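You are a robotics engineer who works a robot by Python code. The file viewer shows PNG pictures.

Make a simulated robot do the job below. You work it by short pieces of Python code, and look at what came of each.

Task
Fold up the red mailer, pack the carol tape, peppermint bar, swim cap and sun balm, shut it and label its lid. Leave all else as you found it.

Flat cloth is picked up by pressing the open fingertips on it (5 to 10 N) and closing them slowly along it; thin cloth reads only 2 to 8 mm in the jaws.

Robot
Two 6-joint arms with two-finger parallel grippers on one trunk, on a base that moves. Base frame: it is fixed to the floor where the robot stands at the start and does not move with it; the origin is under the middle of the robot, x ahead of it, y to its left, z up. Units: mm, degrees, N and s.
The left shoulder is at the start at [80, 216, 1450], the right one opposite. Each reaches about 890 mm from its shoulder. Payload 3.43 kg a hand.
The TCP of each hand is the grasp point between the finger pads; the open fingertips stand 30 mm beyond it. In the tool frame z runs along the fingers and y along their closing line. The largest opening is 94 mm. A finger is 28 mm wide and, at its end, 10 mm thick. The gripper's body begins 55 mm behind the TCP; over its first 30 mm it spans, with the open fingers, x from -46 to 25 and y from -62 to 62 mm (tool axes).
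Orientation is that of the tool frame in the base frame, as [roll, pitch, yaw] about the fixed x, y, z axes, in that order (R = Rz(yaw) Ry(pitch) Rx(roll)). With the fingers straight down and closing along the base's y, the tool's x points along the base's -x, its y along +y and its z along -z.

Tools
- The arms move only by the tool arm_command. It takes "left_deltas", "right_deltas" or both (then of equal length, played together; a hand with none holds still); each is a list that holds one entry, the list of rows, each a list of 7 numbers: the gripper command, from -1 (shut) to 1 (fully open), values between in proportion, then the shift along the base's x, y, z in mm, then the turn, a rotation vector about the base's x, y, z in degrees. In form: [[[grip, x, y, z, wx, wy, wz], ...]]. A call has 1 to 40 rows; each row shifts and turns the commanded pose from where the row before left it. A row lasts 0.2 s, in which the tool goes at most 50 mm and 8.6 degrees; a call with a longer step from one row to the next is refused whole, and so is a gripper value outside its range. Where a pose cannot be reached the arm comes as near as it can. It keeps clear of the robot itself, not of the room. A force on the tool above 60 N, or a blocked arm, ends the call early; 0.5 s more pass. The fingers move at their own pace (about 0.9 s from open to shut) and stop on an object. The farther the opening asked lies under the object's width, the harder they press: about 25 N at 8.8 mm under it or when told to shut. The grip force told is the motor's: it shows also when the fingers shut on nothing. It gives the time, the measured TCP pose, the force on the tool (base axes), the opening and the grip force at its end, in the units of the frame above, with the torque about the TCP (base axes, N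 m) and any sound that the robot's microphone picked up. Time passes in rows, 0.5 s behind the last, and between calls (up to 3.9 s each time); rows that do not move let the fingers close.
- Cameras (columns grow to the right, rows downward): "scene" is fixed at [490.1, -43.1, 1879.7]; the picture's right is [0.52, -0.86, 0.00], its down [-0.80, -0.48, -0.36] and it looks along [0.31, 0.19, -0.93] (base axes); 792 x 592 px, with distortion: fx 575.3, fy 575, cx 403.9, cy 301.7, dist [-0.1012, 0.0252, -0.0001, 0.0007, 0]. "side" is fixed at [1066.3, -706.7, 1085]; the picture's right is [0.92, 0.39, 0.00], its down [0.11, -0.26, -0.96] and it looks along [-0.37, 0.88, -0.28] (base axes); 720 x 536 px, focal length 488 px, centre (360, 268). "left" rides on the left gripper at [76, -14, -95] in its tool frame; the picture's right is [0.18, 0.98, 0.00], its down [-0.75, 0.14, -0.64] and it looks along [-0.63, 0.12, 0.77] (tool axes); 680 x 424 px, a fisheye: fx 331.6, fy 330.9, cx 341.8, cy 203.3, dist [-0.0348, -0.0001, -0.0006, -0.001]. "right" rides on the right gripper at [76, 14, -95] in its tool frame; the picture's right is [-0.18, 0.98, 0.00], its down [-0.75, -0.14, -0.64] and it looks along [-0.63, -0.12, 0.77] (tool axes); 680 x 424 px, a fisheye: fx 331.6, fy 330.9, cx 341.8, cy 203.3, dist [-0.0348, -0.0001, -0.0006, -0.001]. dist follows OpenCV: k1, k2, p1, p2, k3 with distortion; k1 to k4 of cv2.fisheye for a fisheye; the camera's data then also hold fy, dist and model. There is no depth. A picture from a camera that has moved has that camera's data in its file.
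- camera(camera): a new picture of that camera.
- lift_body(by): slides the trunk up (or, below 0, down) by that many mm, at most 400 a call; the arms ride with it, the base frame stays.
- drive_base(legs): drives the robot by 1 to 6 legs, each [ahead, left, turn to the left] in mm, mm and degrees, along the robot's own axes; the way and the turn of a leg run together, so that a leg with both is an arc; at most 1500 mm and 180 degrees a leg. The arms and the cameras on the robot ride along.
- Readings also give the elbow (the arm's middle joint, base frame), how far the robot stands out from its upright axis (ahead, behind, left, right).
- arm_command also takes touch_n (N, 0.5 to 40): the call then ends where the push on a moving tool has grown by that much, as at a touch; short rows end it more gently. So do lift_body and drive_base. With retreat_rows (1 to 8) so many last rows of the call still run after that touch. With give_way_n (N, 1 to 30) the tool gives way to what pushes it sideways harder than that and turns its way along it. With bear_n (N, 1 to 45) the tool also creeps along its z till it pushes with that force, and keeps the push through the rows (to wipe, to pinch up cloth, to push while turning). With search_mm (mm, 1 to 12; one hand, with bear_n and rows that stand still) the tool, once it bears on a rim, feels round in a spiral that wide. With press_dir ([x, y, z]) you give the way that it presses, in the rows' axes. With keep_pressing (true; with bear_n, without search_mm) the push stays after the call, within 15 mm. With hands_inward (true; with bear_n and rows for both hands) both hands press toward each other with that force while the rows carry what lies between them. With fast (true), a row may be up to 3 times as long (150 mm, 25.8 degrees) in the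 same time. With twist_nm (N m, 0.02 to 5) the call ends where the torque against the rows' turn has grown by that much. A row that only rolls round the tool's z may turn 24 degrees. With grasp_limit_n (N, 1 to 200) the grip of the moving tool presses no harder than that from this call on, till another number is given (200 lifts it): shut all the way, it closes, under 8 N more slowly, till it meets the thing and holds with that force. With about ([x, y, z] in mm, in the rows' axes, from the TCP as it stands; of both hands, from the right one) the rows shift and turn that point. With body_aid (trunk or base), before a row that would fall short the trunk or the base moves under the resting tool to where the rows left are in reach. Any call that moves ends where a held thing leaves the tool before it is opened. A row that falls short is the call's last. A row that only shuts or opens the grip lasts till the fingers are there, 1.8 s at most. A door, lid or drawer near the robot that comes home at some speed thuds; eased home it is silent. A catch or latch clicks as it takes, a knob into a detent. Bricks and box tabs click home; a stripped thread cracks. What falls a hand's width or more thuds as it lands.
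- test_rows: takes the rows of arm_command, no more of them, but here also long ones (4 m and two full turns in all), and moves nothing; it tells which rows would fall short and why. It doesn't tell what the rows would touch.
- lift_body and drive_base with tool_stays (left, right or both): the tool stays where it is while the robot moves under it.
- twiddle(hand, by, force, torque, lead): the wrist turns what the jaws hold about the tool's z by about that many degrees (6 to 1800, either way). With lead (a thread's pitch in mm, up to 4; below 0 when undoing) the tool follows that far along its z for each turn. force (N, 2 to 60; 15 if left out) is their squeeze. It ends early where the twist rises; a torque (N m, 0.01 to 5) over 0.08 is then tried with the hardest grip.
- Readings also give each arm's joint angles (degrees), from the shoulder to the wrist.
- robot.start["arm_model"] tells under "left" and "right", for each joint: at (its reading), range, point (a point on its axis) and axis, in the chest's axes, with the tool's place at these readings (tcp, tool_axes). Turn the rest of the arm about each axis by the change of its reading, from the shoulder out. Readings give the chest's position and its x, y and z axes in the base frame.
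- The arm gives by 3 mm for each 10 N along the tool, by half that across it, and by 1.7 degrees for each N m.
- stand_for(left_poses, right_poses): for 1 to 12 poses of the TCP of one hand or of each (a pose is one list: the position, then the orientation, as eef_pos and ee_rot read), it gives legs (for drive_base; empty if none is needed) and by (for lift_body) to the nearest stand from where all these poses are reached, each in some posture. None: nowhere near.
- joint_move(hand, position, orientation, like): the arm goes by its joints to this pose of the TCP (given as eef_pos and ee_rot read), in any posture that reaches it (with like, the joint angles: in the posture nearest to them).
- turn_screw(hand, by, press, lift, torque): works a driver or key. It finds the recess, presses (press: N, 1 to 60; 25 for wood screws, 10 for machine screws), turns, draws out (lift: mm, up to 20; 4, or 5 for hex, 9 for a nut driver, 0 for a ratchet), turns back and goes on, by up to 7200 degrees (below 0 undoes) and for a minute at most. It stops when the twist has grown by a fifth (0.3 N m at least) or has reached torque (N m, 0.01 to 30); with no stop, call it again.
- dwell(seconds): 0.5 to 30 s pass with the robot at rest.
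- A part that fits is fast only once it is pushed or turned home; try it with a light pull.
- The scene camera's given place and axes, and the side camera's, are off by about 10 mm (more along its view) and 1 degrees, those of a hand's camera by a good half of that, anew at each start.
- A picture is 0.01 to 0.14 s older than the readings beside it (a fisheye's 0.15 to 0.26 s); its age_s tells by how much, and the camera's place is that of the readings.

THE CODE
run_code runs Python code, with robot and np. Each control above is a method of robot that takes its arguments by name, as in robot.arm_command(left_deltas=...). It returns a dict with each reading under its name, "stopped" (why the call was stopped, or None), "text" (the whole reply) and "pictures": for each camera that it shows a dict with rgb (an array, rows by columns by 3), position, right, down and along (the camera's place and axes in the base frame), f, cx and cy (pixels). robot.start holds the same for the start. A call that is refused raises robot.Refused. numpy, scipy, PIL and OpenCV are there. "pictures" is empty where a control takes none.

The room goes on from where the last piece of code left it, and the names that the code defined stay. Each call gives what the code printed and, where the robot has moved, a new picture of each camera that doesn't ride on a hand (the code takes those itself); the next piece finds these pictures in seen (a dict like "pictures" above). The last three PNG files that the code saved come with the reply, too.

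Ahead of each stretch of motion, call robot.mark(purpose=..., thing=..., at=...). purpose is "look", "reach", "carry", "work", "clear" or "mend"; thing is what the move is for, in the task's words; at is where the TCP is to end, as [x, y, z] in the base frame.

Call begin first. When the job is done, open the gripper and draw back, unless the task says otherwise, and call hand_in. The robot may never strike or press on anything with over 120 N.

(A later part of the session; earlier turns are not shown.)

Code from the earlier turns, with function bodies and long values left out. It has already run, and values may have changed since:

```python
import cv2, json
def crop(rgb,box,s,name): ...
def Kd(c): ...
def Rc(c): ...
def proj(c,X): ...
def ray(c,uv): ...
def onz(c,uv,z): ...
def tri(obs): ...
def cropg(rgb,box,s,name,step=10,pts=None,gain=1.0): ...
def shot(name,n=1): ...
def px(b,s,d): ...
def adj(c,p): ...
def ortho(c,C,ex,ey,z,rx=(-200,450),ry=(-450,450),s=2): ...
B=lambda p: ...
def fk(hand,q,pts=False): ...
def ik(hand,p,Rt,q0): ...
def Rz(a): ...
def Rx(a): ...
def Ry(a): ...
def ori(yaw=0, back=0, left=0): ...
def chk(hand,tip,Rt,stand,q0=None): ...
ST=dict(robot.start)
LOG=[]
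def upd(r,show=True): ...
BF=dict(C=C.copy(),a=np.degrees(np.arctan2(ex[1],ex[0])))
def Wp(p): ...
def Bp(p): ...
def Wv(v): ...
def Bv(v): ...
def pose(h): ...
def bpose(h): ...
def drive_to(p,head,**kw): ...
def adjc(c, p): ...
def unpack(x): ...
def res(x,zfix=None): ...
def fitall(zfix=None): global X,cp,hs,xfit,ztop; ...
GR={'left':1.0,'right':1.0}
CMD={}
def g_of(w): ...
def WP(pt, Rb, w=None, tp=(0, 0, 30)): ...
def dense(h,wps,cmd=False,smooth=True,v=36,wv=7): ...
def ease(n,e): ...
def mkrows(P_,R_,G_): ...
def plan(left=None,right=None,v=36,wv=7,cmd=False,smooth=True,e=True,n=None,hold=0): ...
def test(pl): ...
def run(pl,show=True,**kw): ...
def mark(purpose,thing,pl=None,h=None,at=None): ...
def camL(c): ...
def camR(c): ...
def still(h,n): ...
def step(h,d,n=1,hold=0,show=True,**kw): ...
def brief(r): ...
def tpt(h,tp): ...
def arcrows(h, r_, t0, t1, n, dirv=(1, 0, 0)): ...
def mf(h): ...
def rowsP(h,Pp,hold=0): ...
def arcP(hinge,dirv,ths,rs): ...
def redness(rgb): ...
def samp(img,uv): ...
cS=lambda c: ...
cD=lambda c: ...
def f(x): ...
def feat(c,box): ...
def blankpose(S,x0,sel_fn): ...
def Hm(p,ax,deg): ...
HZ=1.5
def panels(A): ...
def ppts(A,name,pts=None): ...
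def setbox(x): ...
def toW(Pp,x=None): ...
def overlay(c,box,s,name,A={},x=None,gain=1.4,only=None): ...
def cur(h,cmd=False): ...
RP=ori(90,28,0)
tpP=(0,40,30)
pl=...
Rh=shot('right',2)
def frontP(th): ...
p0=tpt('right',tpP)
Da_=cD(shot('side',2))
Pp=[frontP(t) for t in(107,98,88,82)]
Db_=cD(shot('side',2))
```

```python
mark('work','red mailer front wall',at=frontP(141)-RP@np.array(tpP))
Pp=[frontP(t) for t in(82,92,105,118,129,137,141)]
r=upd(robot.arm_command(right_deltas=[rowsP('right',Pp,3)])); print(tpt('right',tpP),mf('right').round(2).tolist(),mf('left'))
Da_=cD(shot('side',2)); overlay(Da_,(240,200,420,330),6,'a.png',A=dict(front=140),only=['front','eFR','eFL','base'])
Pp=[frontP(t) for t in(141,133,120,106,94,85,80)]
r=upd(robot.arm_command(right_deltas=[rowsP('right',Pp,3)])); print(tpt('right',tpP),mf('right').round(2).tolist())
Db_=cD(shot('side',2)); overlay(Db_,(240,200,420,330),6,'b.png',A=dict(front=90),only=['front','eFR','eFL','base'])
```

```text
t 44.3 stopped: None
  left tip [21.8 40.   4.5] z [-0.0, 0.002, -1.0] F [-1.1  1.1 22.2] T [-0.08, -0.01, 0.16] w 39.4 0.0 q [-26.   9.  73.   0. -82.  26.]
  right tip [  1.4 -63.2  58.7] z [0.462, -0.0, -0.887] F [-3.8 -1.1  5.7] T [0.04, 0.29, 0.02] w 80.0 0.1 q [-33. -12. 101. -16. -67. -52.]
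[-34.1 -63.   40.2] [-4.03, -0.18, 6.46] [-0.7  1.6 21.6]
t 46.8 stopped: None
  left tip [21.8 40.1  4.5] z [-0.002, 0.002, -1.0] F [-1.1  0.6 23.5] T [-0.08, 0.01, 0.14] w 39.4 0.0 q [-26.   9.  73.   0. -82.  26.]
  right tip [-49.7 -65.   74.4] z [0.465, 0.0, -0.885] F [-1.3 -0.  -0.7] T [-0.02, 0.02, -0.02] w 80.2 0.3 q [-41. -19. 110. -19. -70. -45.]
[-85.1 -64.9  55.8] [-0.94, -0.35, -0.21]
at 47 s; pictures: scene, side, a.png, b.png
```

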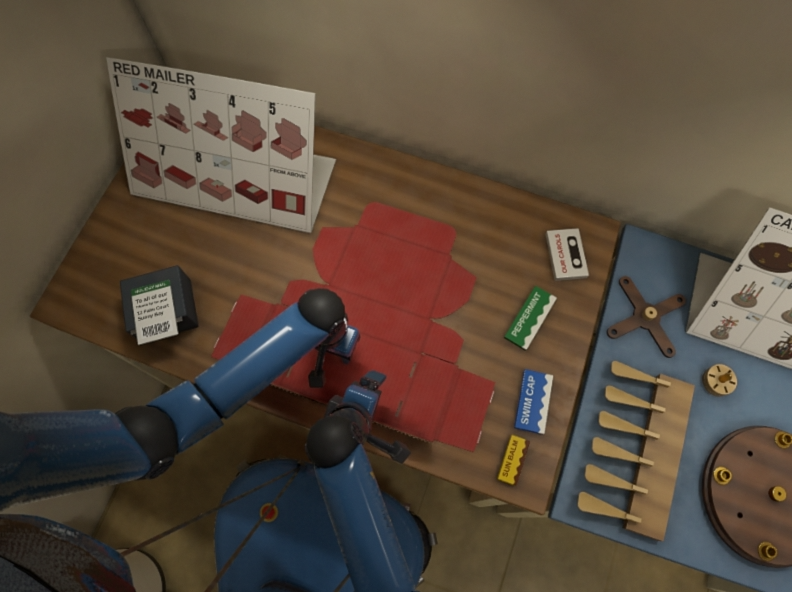

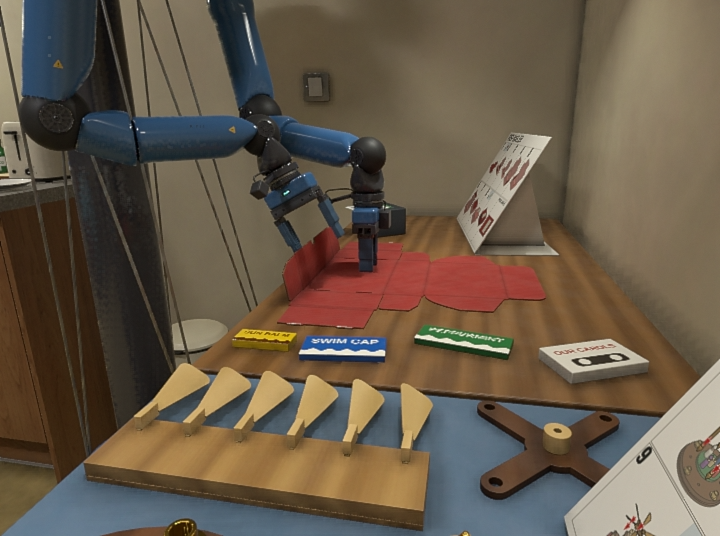

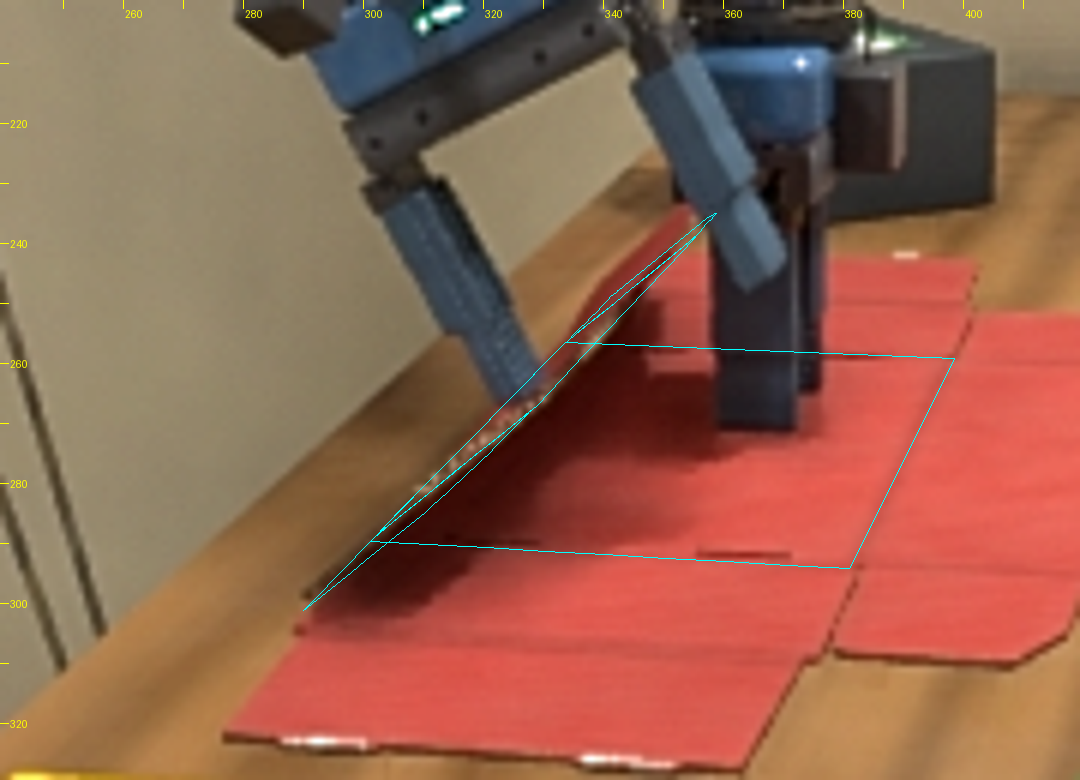

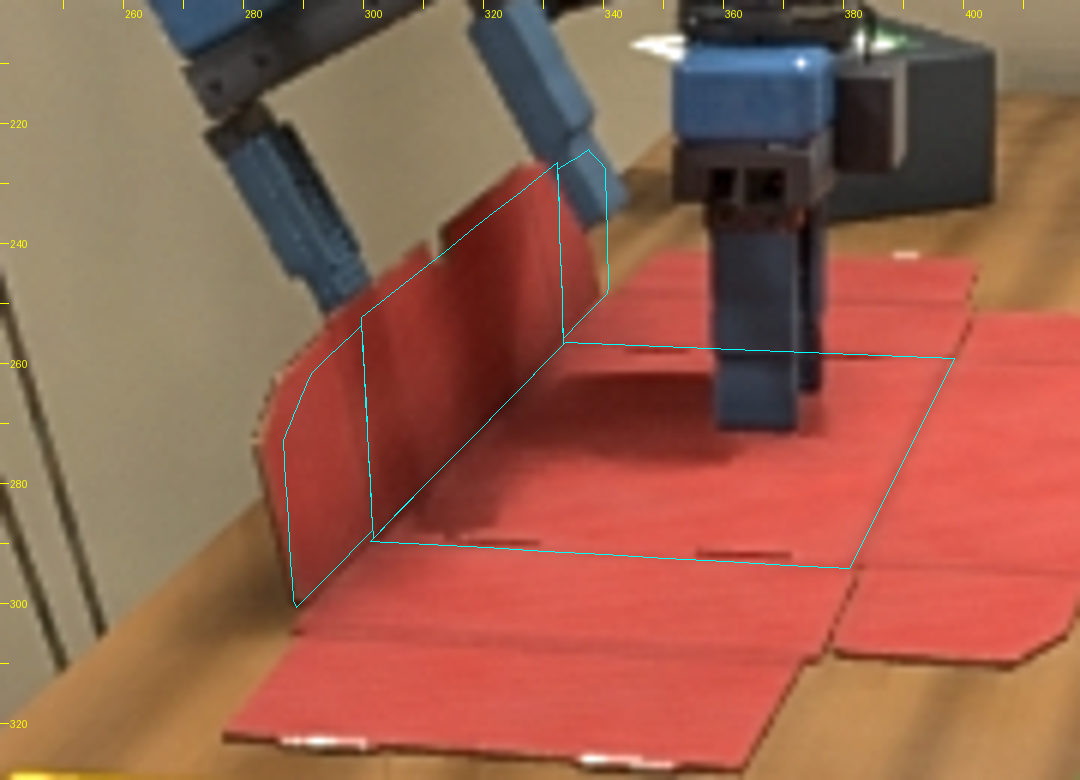

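```python
for s_ in(2,3):
    r=upd(robot.dwell(seconds=s_),False); print(r['t'],mf('right').round(2).tolist(),r['right_grip_width'],r['right_grip_force'])
```

```text
48.8 [-1.24, 0.12, 0.48] 80.2 1.0
51.8 [-1.02, 0.34, 0.1] 80.2 0.2
at 52 s; pictures: scene, side
```

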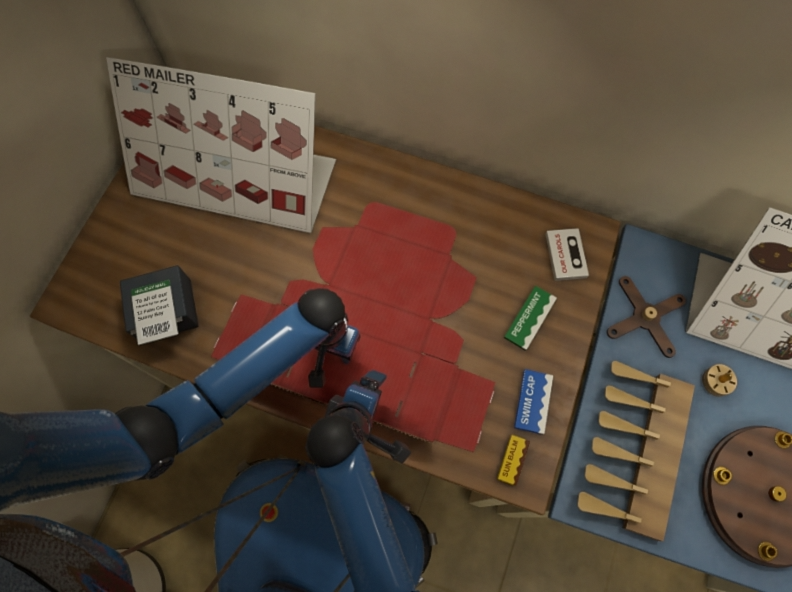

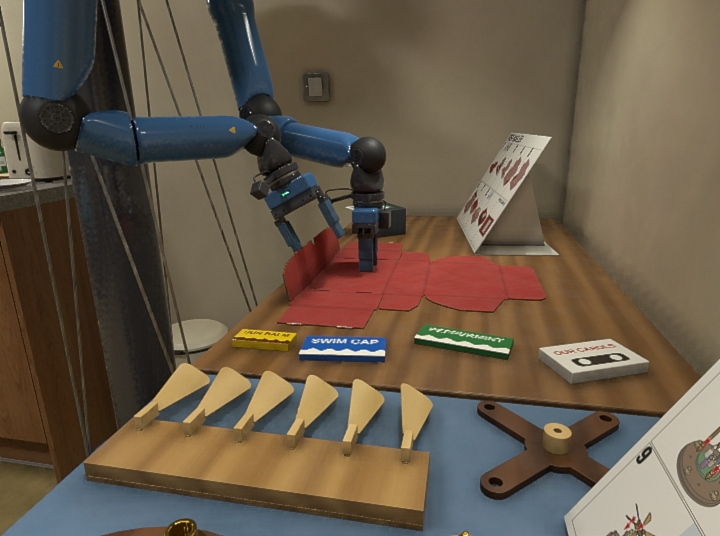

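```python
S2=shot('scene',3)
xb,sd=blankpose(S2,BF['x'],lambda u,v:(u>160 and abs(v)<190)); print(xb.round(2).tolist(),sd); setbox(xb)
def pinchF(beta,om,v_,r_=36,w=0):
    b=np.radians(beta); o=np.radians(om)
    Fc=np.array([76.5,v_,1.5])+153*np.array([-np.cos(b),0,np.sin(b)])
    return WP(Fc+r_*np.array([-np.cos(o),0,np.sin(o)]),ori(90,90-om,0),w)
Pw=[pinchF(b,66+b*30/58,-48) for b in(0,8,18,28,38,48,58)]
pl=plan(right=Pw); test(pl)
pl=plan(left=[WP((30,42,16),ori(0)),WP((115,50,16),ori(0)),WP((125,50,4),ori(0))]); test(pl)
for h_ in(1450,1350,1300):
    st=(-418,-5,h_)
    print(h_)
    print(' hold',chk('left',(-5,30,13),ori(0,45,0),st))
    for phi,yw in((25,20),(25,30),(60,10),(90,0),(130,0)):
        t=np.radians(phi); tip=(76.5+175*np.cos(t)+20*np.sin(t),-145,175*np.sin(t)-20*np.cos(t))
        print(' push',phi,yw,chk('right',tip,Rz(-yw)@ori(0,0,-65),st))
```

```text
[-51.91, 6.01, 0.51] 0.02475581914342145
{'right': 9} right hand would fall short: row 9 (row 9: joint 5 at its end (1 is at the shoulder); short by 10.0 mm and 2.0 degrees; the last pose is in reach with the trunk moved by 50.0 mm; with body_aid the robot looks for a place from which the rows are in reach)
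{'left': 5} every row is in reach
1450
 hold (array([-47.2, -13.1,   0. ,  85.8, -44.3, -48. ,  70.5]), np.float64(1.7477235963004014e-13), array([-369.5,  244.5,  309. ]))
 push 25 20 (array([ 12.6,  39.4,   0. ,  12.5,  72.9, -62.3, -33.1]), np.float64(37.371047979832), array([ -85.7, -276.9,  414. ]))
 push 25 30 (array([ 12.1,  37.5,   0. ,  12.5,  79.9, -57.5, -33.2]), np.float64(19.134243576284703), array([ -93.8, -273.1,  405.5]))
 push 60 10 (array([ 15.5,  29.3,   0. ,  43.1,  64.6, -87.4, -18.3]), np.float64(7.953389750006435e-13), array([-136.5, -276.8,  372.3]))
 push 90 0 (array([  17.5,   17.1,    0. ,   68.6,   62.9, -103.9,  -11.6]), np.float64(3.4846063950023543e-13), array([-202.9, -263.4,  334.9]))
 push 130 0 (array([  23.4,   -0.8,    0. ,   86.3,   61.6, -109. ,  -14.5]), np.float64(9.30579548413269e-13), array([-308.7, -233.4,  307.5]))
1350
 hold (array([-47.2, -17.2,   0. , 107.7, -36.1, -61.7,  56.5]), np.float64(1.3618435869781324e-11), array([-387. ,  263.4,  213.2]))
 push 25 20 (array([ 13.7,  34.4,   0. ,  36.9,  67.7, -76.8, -14.7]), np.float64(4.1295315011829725e-13), array([-109.9, -276.5,  292.1]))
 push 25 30 (array([ 12.9,  24.6,   0. ,  53.7,  67.5, -69.7,  -3.9]), np.float64(2.6810085065331256e-13), array([-158.6, -261.8,  256.1]))
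 push 60 10 (array([ 15.5,  24. ,   0. ,  70.2,  65.3, -96.8,   1.5]), np.float64(3.4080196325027795e-13), array([-163.4, -269.3,  254.5]))
 push 90 0 (array([  17.5,   16.6,    0. ,   87.4,   68.3, -111.5,    5.9]), np.float64(6.300382009777155e-13), array([-205.9, -262.5,  233.6]))
 push 130 0 (array([  23.2,   -2.1,    0. ,  105.4,   68.5, -115. ,    3.1]), np.float64(6.175843636187435), array([-316.2, -230.1,  206.9]))
1300
 hold (array([-47.2, -17.4,   0. , 116.9, -33.8, -69.1,  50.9]), np.float64(1.3082760545448583e-12), array([-388. ,  264.4,  163.5]))
 push 25 20 (array([ 13.7,  29.7,   0. ,  54.5,  65.5, -81.9,  -2.6]), np.float64(3.7294716249997533e-13), array([-132.6, -271. ,  224. ]))
 push 25 30 (array([ 12.9,  22.1,   0. ,  66.7,  64.3, -74. ,   6.3]), np.float64(2.571992463267386e-13), array([-171.7, -258.8,  198.7]))
 push 60 10 (array([  15.5,   24.3,    0. ,   78.7,   66.5, -100.4,    9.6]), np.float64(3.5257157215966183e-12), array([-161.8, -269.7,  205.5]))
 push 90 0 (array([  17.5,   18.2,    0. ,   94.2,   71.6, -114.4,   14.5]), np.float64(1.469192154339604e-13), array([-197. , -265.3,  187.6]))
 push 130 0 (array([  22.9,   -1.9,    0. ,  113.6,   72.6, -115. ,   12. ]), np.float64(16.842043650445003), array([-315.1, -230.4,  156.9]))
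at 52 s; pictures: scene, side
```

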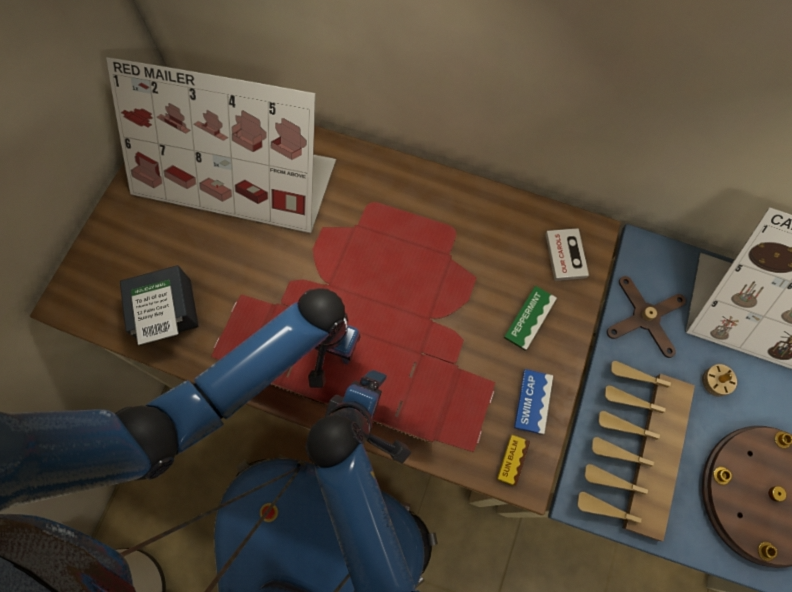

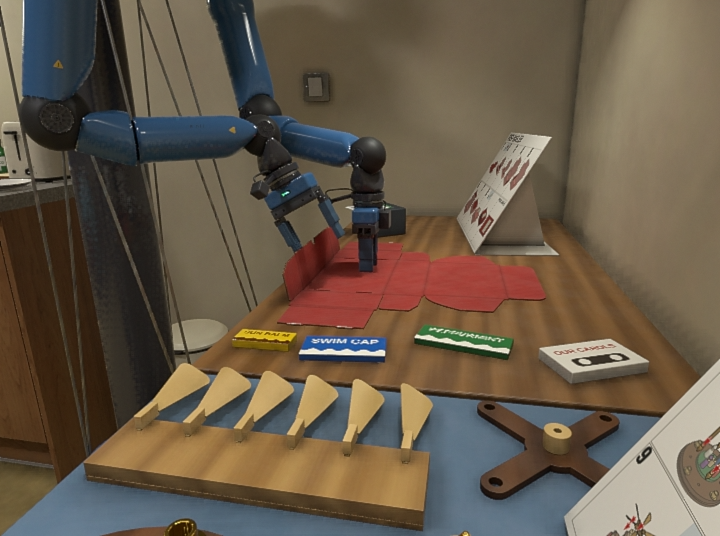

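```python
pl=plan(right=[WP((-66,-55,52),ori(90,26,0),50),pinchF(0,67,-48,w=4)],v=16); mark('reach','red mailer front wall',pl)
pl['rows']['right']+= [[-1,0,0,0,0,0,0]]; pl['sm']['right'][2][-1]=-1
run(pl)
pl=plan(left=[WP((28,42,18),ori(0)),WP((115,50,18),ori(0)),WP((125,50,6),ori(0))]); mark('reach','red mailer back wall',pl); run(pl)
mark('work','red mailer back wall',at=(125,50,33))
r=upd(robot.arm_command(left_deltas=[still('left',5)],bear_n=20,keep_pressing=True)); CMD.pop('left',None)
Db_=cD(shot('side',2)); overlay(Db_,(240,180,460,330),5,'b.png',A=dict(front=67),only=['front','eFR','eFL','base','back'])
```

```text
t 58.1 stopped: None
  left tip [22.4 41.4  4.5] z [0.0, 0.002, -1.0] F [-1.3  3.  23.5] T [-0.08, -0.0, 0.11] w 39.4 0.0 q [-26.   9.  73.   0. -82.  26.]
  right tip [-92.  -50.   35.7] z [0.397, -0.004, -0.918] F [-1.8 -5.7  4. ] T [-0.02, 0.01, 0.01] w 7.5 6.4 q [-47. -20. 105. -18. -70. -39.]
t 59.5 stopped: None
  left tip [122.3  50.7   3.5] z [-0.016, 0.002, -1.0] F [-1.3 -0.1  4.2] T [-0.07, 0.04, -0.03] w 39.6 0.3 q [-20.  27.  46.   0. -74.  20.]
  right tip [-89.8 -48.2  35.8] z [0.397, -0.002, -0.918] F [ 1.3 -0.2  0.1] T [0.0, -0.03, -0.01] w 7.5 6.9 q [-47. -20. 104. -18. -69. -39.]
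t 60.6 stopped: None
  left tip [122.3  50.7   3.1] z [-0.009, 0.002, -1.0] F [-6.4  2.  19.6] T [-0.07, 0.0, -0.04] w 39.6 0.5 q [-20.  27.  46.   0. -74.  20.]
  right tip [-89.9 -47.6  35.4] z [0.399, -0.004, -0.917] F [0.  0.1 0.4] T [-0.0, -0.06, 0.0] w 7.4 7.1 q [-47. -20. 104. -18. -69. -39.]
at 61 s; pictures: scene, side, b.png
```

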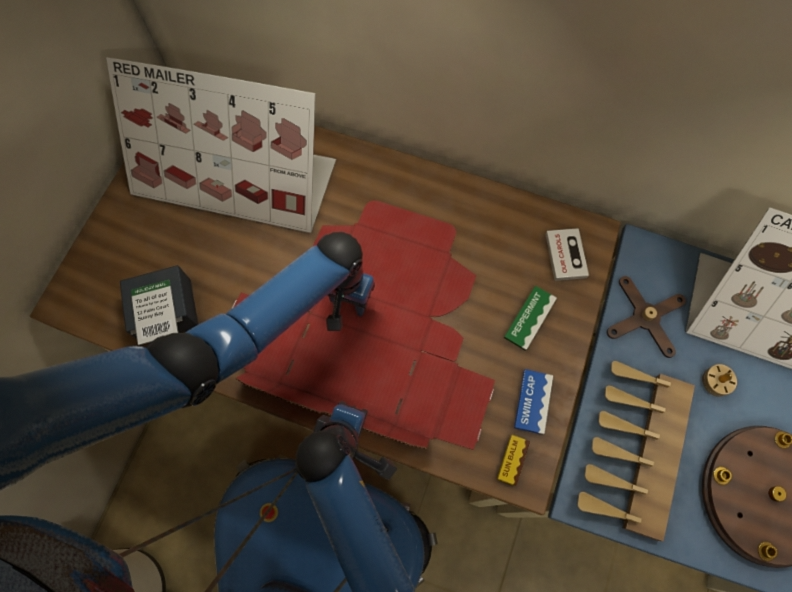

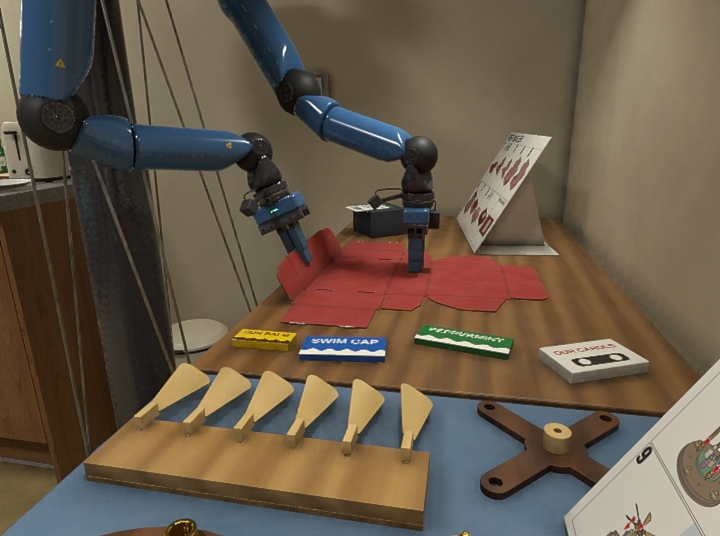

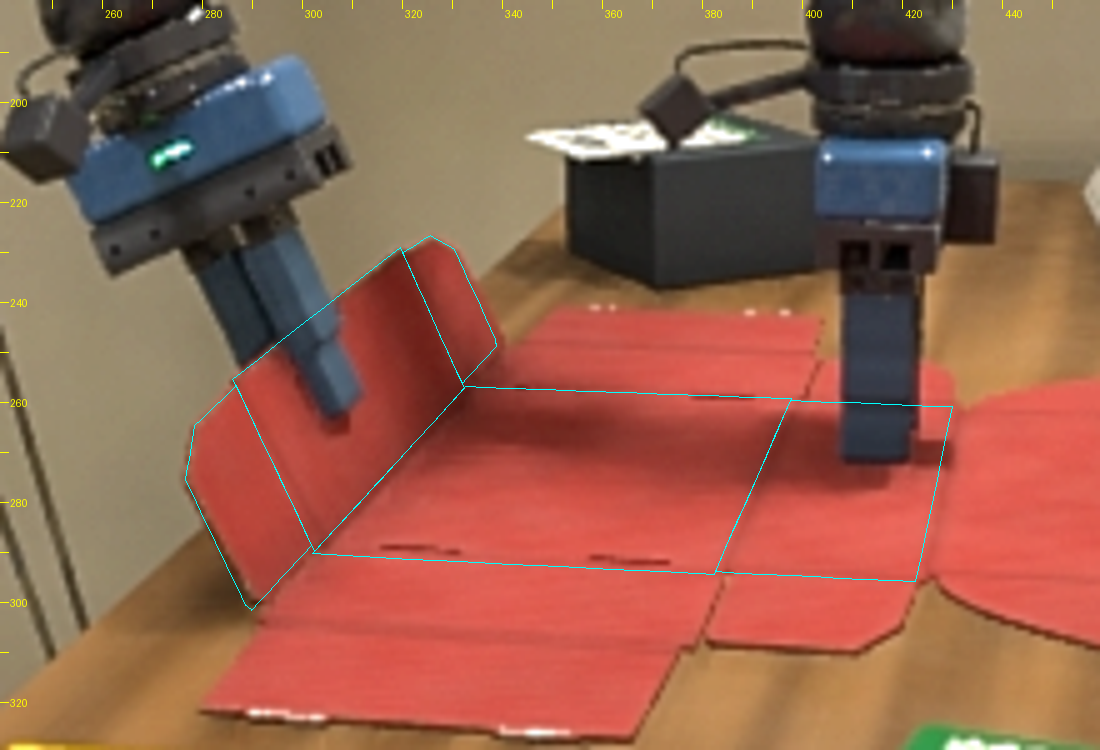

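```python
print(LOG[-3]['text']); print(GR)
Rh=shot('right',3); cropg(Rh['rgb'],(240,60,460,300),5,'c.png',gain=2.0)
S2=shot('scene',3)
xb,sd=blankpose(S2,BF['x'],lambda u,v:(u>160 and v<60)or(v<-195 and abs(u)<90)); print(xb.round(2).tolist(),sd)
```

```text
t: 58.1
left_eef_pos: [683.4, 215.1, 814.0]
left_ee_rot: [179.9, 0.0, -168.9]
left_ft_force: [-1.9, 2.7, 23.5]
left_still pressing with: 22
left_wrist_torque: [-0.08, -0.02, 0.11]
left_grip_width: 39.4
left_grip_force: 0.0
left_joint angles: [-26.5, 8.9, 0.0, 73.1, 0.0, -82.2, 25.7]
left_elbow: [387.4, 293.1, 1097.5]
right_eef_pos: [579.0, 99.4, 842.7]
right_ee_rot: [-156.6, -0.2, -78.0]
right_ft_force: [-0.6, -6.0, 4.0]
right_wrist_torque: [-0.02, 0.01, 0.01]
right_grip_width: 7.5
right_grip_force: 6.4
right_joint angles: [-46.7, -20.0, 0.0, 104.8, -17.9, -69.5, -39.4]
right_elbow: [339.1, -184.0, 1097.1]
right joints allow a turn about the tool's z of: [210.0, -130.0]
trunk travel left (down, up): [-782.0, 58.0]
robot x, y, heading: [263.7, 86.6, 11.9]
stands out: [489.0, 381.0, 360.0, 353.0]
chest position: [260.7, 86.4, 1449.6]
chest axes: [[0.9784, 0.2068, 0.0024], [-0.2068, 0.9784, 0.0005], [-0.0022, -0.001, 1.0]]
{'left': -0.14893617021276595, 'right': -1.0}
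[-48.33, 7.78, 0.52] 0.025193698333911805
at 61 s; pictures: c.png
```

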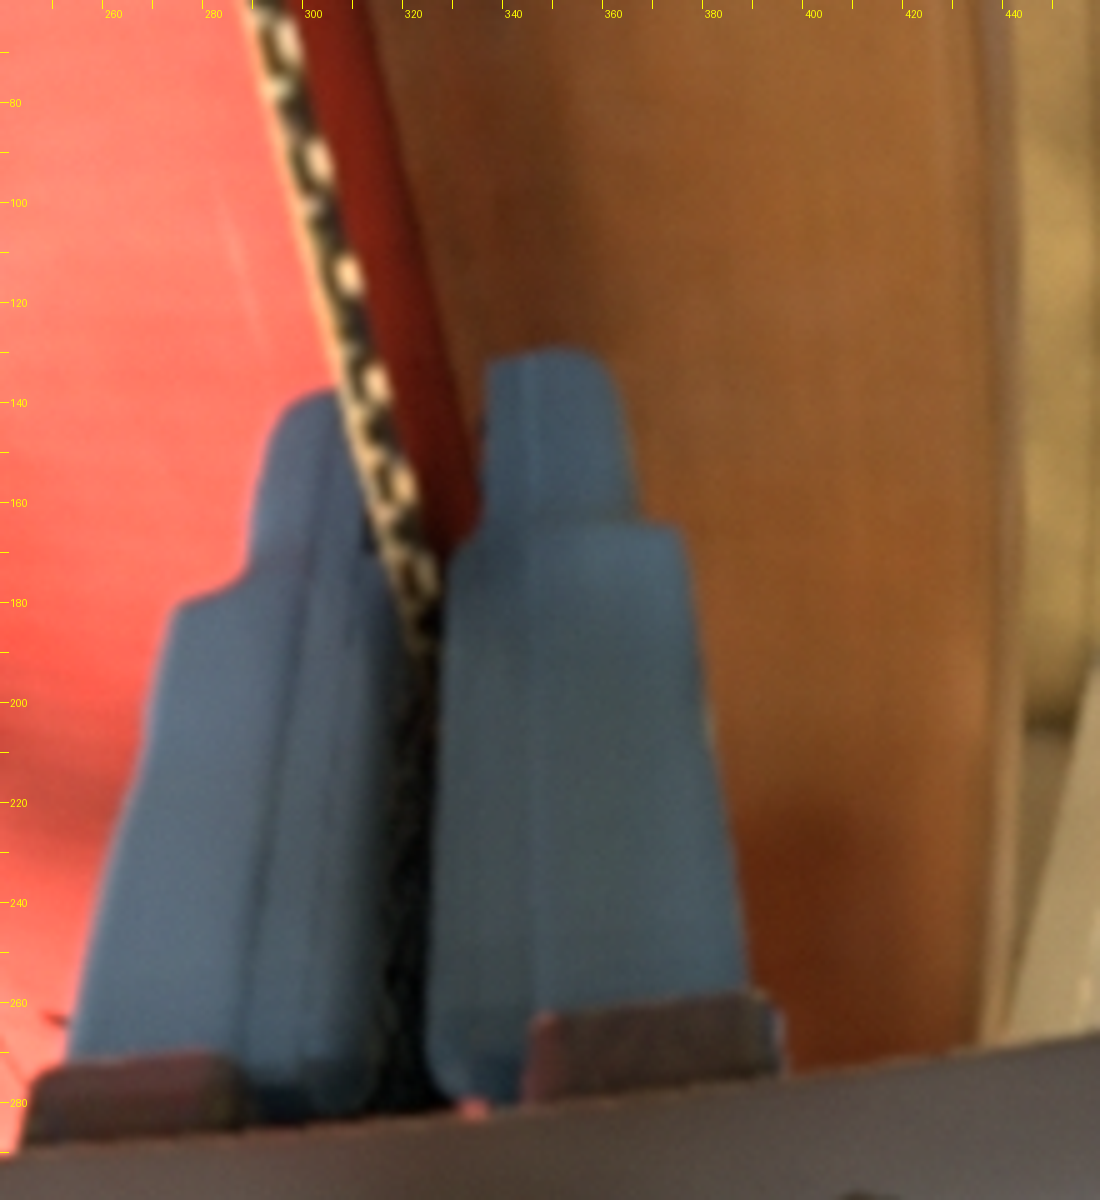

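```python
setbox(xb); p,Rr=bpose('right'); tip=p+30*Rr[:,2]; print(tip)
def pinchF(beta,om,v_,r_=36,w=0,off=(0,0,0)):
    b=np.radians(beta); o=np.radians(om)
    Fc=np.array([76.5,v_,1.5])+153*np.array([-np.cos(b),0,np.sin(b)])+off
    return WP(Fc+r_*np.array([-np.cos(o),0,np.sin(o)]),ori(90,90-om,0),w)
offP=p-pinchF(0,66.5,tip[1])[0]; print(offP)
Pw=[pinchF(b,66.5+b*23/57,tip[1],off=offP) for b in(8,18,28,38,48,57)]
pl=plan(right=Pw,v=15,hold=3); test(pl); mark('work','red mailer back wall',pl); run(pl); print(mf('right'),mf('left'))
```

```text
[-93.5 -49.3  35.4]
[-2.6  0.1  0.9]
{'right': 16} every row is in reach
t 63.9 stopped: None
  left tip [119.1  48.9   3.5] z [-0.014, 0.002, -1.0] F [-4.7  1.1 20.2] T [-0.07, 0.17, -0.03] w 39.6 0.2 q [-20.  28.  46.   0. -74.  20.]
  right tip [-10.5 -50.1 164.6] z [0.005, 0.005, -1.0] F [ 0.4 -1.1 -4.3] T [-0.02, 0.01, -0.01] w 7.6 6.6 q [ -26.    4.  109.    0. -112.  -64.]
[ 0.7 -0.8 -5.2] [-5.1  2.  21. ]
at 64 s; pictures: scene, side
```

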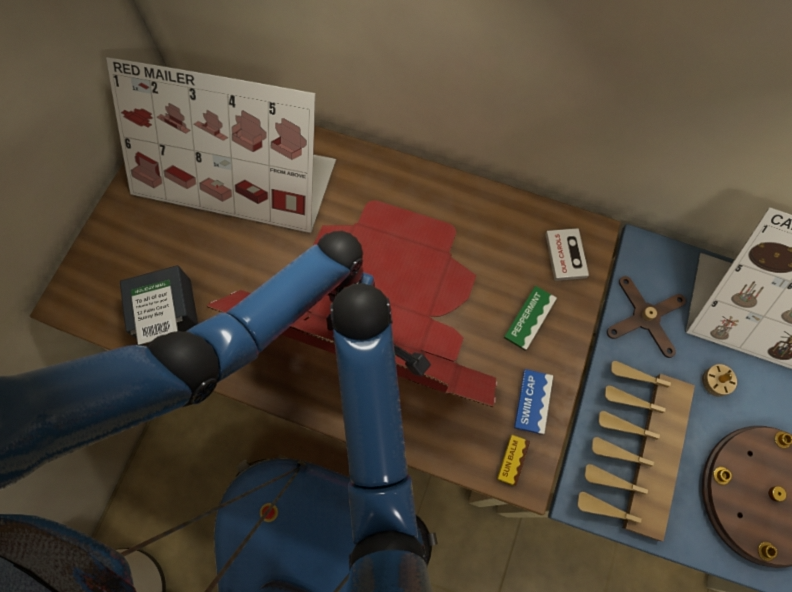

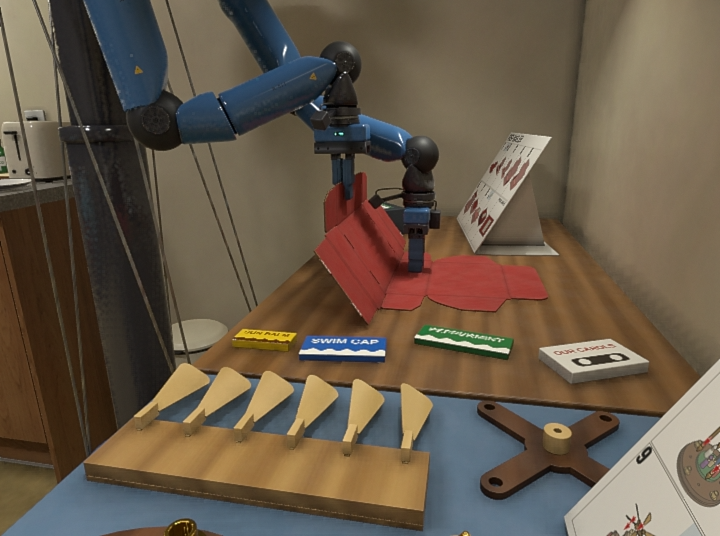

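```python
from matplotlib.path import Path as MPath
```

```text
Traceback (most recent call last):
  File "code36", line 2, in <module>
    from matplotlib.path import Path as MPath
ModuleNotFoundError: No module named 'matplotlib'
at 64 s; pictures: none, as the robot has not moved
```

```python
def hboxes(h,w):
    w=max(w,5); s=-1 if h=='left' else 1; B={}
    for k,n in((1,'+'),(-1,'-')):
        B['tip'+n]=((0,k*(w/2+5),17.5),(14,5,12.5)); B['fing'+n]=((0,k*(w/2+6.25),-26.5),(14,8.75,31.5))
    B['body']=((0,0,-77.5),(25,50,22.5)); B['conn']=((-35.5,0,-76),(10.5,15,16)); B['ring']=((0,0,-118),(32,32,18)); B['wrist']=((0,0,-190),(40,40,56))
    B['cam']=((83,15*s,-105),(14,14,14)); B['brk']=((52,8*s,-120),(20,7,9))
    return {k:(np.array(a,float),np.array(b,float)) for k,(a,b) in B.items()}
def sdbox(q,c,hs_):
    d=np.abs(q-c)-hs_; return np.linalg.norm(np.maximum(d,0),axis=1)+np.minimum(d.max(1),0)
_pc={}
def ppcloud(A):
    out={}
    for n,(T,poly) in panels(A).items():
        if n not in _pc:
            po=np.array(poly,np.float32); g=[(u,v) for u in np.arange(po[:,0].min(),po[:,0].max(),5) for v in np.arange(po[:,1].min(),po[:,1].max(),5) if cv2.pointPolygonTest(po,(float(u),float(v)),False)>=0]
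            for i in range(len(po)):
                a,b=po[i],po[(i+1)%len(po)]; g+=list(a+np.linspace(0,1,int(np.linalg.norm(b-a)/2)+2)[:,None]*(b-a))
            g=np.array(g); _pc[n]=np.c_[g,np.full(len(g),HZ),np.ones(len(g))]
        out[n]=(_pc[n]@(A.get('T',np.eye(4))@T).T)[:,:3]
    return out
def hcloud(h,p,Rr,w):
    o={}
    for k,(c,hs_) in hboxes(h,w).items():
        g=np.stack(np.meshgrid(*[np.linspace(-x,x,max(2,int(x/5)+1)) for x in hs_]),-1).reshape(-1,3); o[k]=(g+c)@Rr.T+p
    return o
def clear(h,p,Rr,w,A,lim=8,other=None):
    res=[]; HB=hboxes(h,w); cl=ppcloud(A) if A is not None else {}
    if other is not None: cl.update({'other.'+k:v for k,v in hcloud(*other).items()})
    for n,Q in cl.items():
        q=(Q-p)@Rr; d,k=min((sdbox(q,*b).min()-1.3,k) for k,b in HB.items())
        if d<lim: res.append((round(float(d)),k,n))
    z,k=min((v[:,2].min(),k) for k,v in hcloud(h,p,Rr,w).items())
    if z<lim: res.append((round(float(z)),k,'table'))
    return sorted(res)
def clearpl(pl,A,lim=8,other=None,every=1):
    for h,(P_,R_,G_) in pl['sm'].items():
        o='left' if h=='right' else 'right'
        for i in range(0,len(P_),every):
            if o in pl['sm']: ot=(o,pl['sm'][o][0][i],pl['sm'][o][1][i],(pl['sm'][o][2][i]+1)*47)
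            else: ot=other or (o,*bpose(o),ST[o+'_grip_width'])
            c=clear(h,P_[i],R_[i],(G_[i]+1)*47,A(i) if callable(A) else A,lim,ot)
            if c: print(h,i,(P_[i]+30*R_[i][:,2]).round(0),c[:5])
HB45=ori(0,45,0); tpH=(14,0,30)
Pdown=[pinchF(b,66.5+b*23/57,tip[1],off=offP) for b in(48,38,28)]
A1=dict(front=67,back=26)
for u_ in(-18,-10): print(u_,clear('left',*WP((u_,70,3),HB45,tp=tpH)[:2],40,A1,15,('right',*pinchF(0,66.5,tip[1],off=offP)[:2],7)),clear('left',*WP((u_,70,3),HB45,tp=tpH)[:2],40,dict(front=67,back=131),25))
Db_=cD(shot('side',2)); cropg(Db_['rgb'],(280,130,460,330),5,'b.png',gain=1.5)
```

```text
-18 [(1, 'tip+', 'base'), (3, 'body', 'front'), (3, 'tip+', 'table'), (4, 'body', 'eFL')] [(1, 'tip+', 'base'), (3, 'body', 'front'), (3, 'tip+', 'table'), (4, 'body', 'eFL'), (15, 'conn', 'lid'), (17, 'tip+', 'sL')]
-10 [(1, 'tip+', 'base'), (3, 'tip+', 'table'), (9, 'body', 'front'), (10, 'body', 'eFL')] [(1, 'tip+', 'base'), (3, 'tip+', 'table'), (9, 'body', 'front'), (9, 'conn', 'lid'), (10, 'body', 'eFL'), (17, 'tip+', 'sL'), (21, 'wrist', 'tuck'), (23, 'wrist', 'wL')]
at 64 s; pictures: b.png
```

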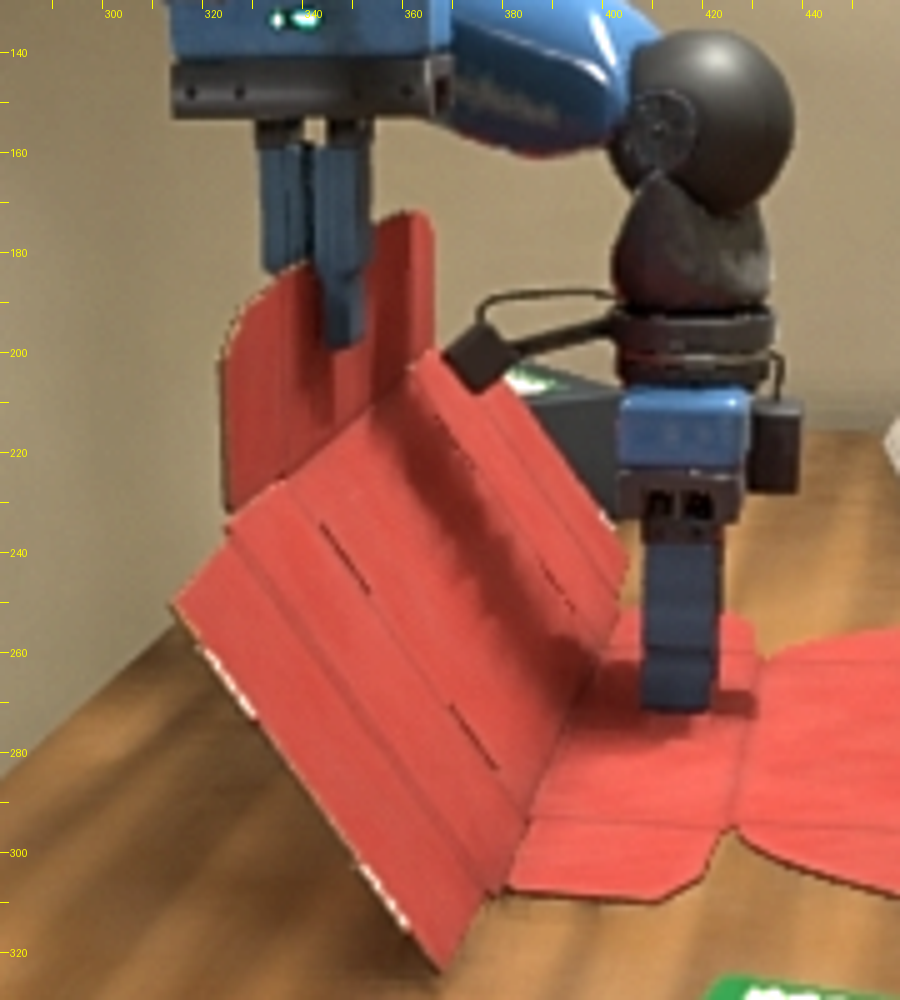

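```python
def cmdflag(): pass
pl=plan(right=Pdown,v=18,cmd=True); mark('work','red mailer back wall',pl); run(pl); 
Pd2=[pinchF(b,66.5+b*23/57,tip[1],off=offP) for b in(18,8,0)]
plR=plan(right=Pd2,v=18,cmd=True)
plL=plan(left=[WP((104,54,50),ori(0,4,0),tp=tpH),WP((45,66,75),ori(0,28,0),tp=tpH),WP((-8,70,48),HB45,tp=tpH),WP((-12,70,9),HB45,tp=tpH)])
def merge(*pls,delay=None):
    delay=delay or {}; n=max(len(r_)+delay.get(h,0) for p_ in pls for h,r_ in p_['rows'].items()); out=dict(rows={},sm={})
    for p_ in pls:
        for h,r_ in p_['rows'].items():
            d=delay.get(h,0); k=n-len(r_)-d; P_,R_,G_=p_['sm'][h]; m=len(P_)-1
            out['rows'][h]=[[float(G_[0]),0,0,0,0,0,0]]*d+r_+[[r_[-1][0],0,0,0,0,0,0]]*k
            idx=np.clip(np.arange(n+1)-d,0,m); out['sm'][h]=(P_[idx],R_[idx],G_[idx])
    return out
pl=merge(plL,plR,delay={'right':1})
def Aof(i):
    P_,R_,G_=pl['sm']['right']; tp_=P_[i]+66*R_[i][:,2]-offP; b=np.degrees(np.arctan2(tp_[2]-1.5,76.5-tp_[0]))
    return dict(front=66.5+b*23/57-b,back=28,T=Hm((76.5,0),(0,1,0),b))
clearpl(pl,Aof,lim=8); test(pl)
```

```text
t 65.6 stopped: None
  left tip [119.1  48.9   3.3] z [-0.01, 0.004, -1.0] F [-5.7  1.7 20.4] T [-0.08, 0.06, -0.02] w 39.6 0.2 q [-20.  27.  46.   0. -74.  20.]
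  right tip [-70.5 -49.4 108. ] z [0.204, 0.007, -0.979] F [ 1.6 -0.6 -1.2] T [-0.09, -0.04, -0.03] w 7.7 7.3 q [-36. -12. 114.  -6. -92. -55.]
left 0 [120.  49.  -3.] [(-5, 'tip-', 'back'), (-3, 'tip-', 'table')]
left 10 [-2. 70. 19.] [(6, 'tip+', 'base')]
right 0 [-69. -49. 109.] [(-4, 'fing-', 'front')]
right 1 [-69. -49. 109.] [(-4, 'fing-', 'front')]
right 2 [-72. -49. 104.] [(-4, 'fing-', 'front')]
right 3 [-79. -49.  91.] [(-4, 'fing-', 'front')]
right 4 [-84. -49.  78.] [(-4, 'fing-', 'front')]
right 5 [-89. -49.  64.] [(-4, 'fing-', 'front')]
right 6 [-92. -49.  50.] [(-3, 'fing-', 'front')]
right 7 [-93. -49.  40.] [(-3, 'fing-', 'front')]
right 8 [-93. -49.  35.] [(-3, 'fing-', 'front')]
right 9 [-93. -49.  35.] [(-3, 'fing-', 'front')]
right 10 [-93. -49.  35.] [(-3, 'fing-', 'front')]
{'left': 10, 'right': 10} every row is in reach
at 66 s; pictures: scene, side
```

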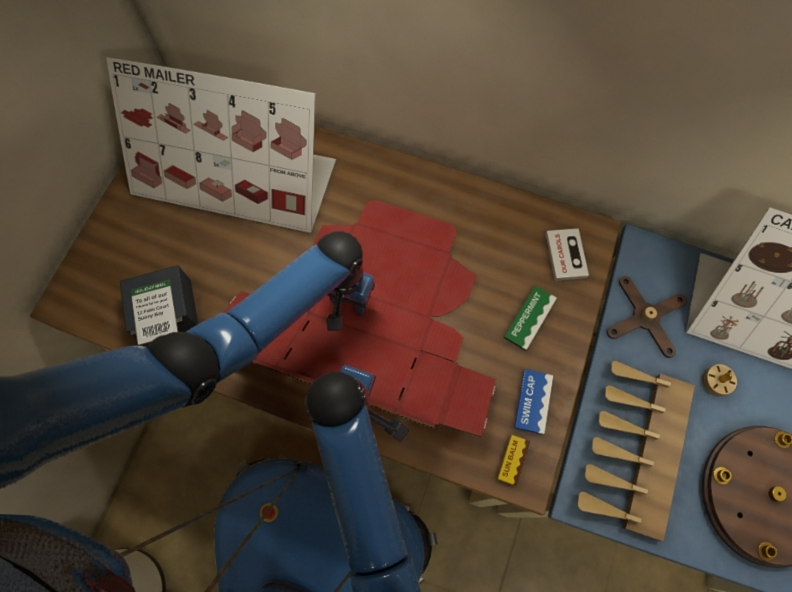

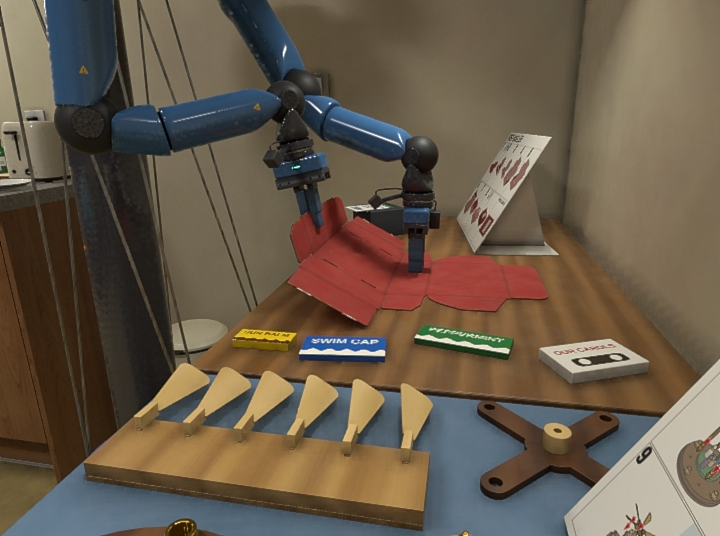

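```python
mark('reach','red mailer base',pl,'left'); run(pl)
print(tpt('left',tpH))
mark('work','red mailer base',at=WP((-12,70,3),HB45,tp=tpH)[0])
r=upd(robot.arm_command(left_deltas=[still('left',6)],bear_n=25,press_dir=[0,0,-1],keep_pressing=True)); CMD.pop('left',None)
print(tpt('left',tpH))
Db_=cD(shot('side',2)); overlay(Db_,(240,150,580,340),4,'b.png',A=dict(front=67,back=25))
```

```text
t 68.1 stopped: None
  left tip [-5.1 70.7 18.7] z [0.706, 0.002, -0.708] F [-0.3 -0.9  1. ] T [0.0, 0.05, -0.01] w 39.5 0.0 q [-41. -17.  90. -42. -44.  65.]
  right tip [-92.1 -48.1  36.6] z [0.397, 0.006, -0.918] F [-2.1 -0.1  5.5] T [-0.01, -0.06, 0.0] w 7.7 7.4 q [-46. -20. 105. -18. -69. -40.]
[-15.   70.7   8.9]
t 69.4 stopped: None
  left tip [-3.1 68.5 13.1] z [0.722, -0.0, -0.692] F [-0.3  0.2 25.1] T [0.1, -0.3, 0.05] w 39.6 0.2 q [-42. -16.  87. -45. -43.  68.]
  right tip [-93.2 -48.4  34.5] z [0.397, 0.006, -0.918] F [-0.3  0.3  3.7] T [0.0, -0.04, -0.05] w 7.7 7.6 q [-46. -20. 104. -18. -69. -40.]
[-12.8  68.5   3. ]
at 69 s; pictures: scene, side, b.png
```

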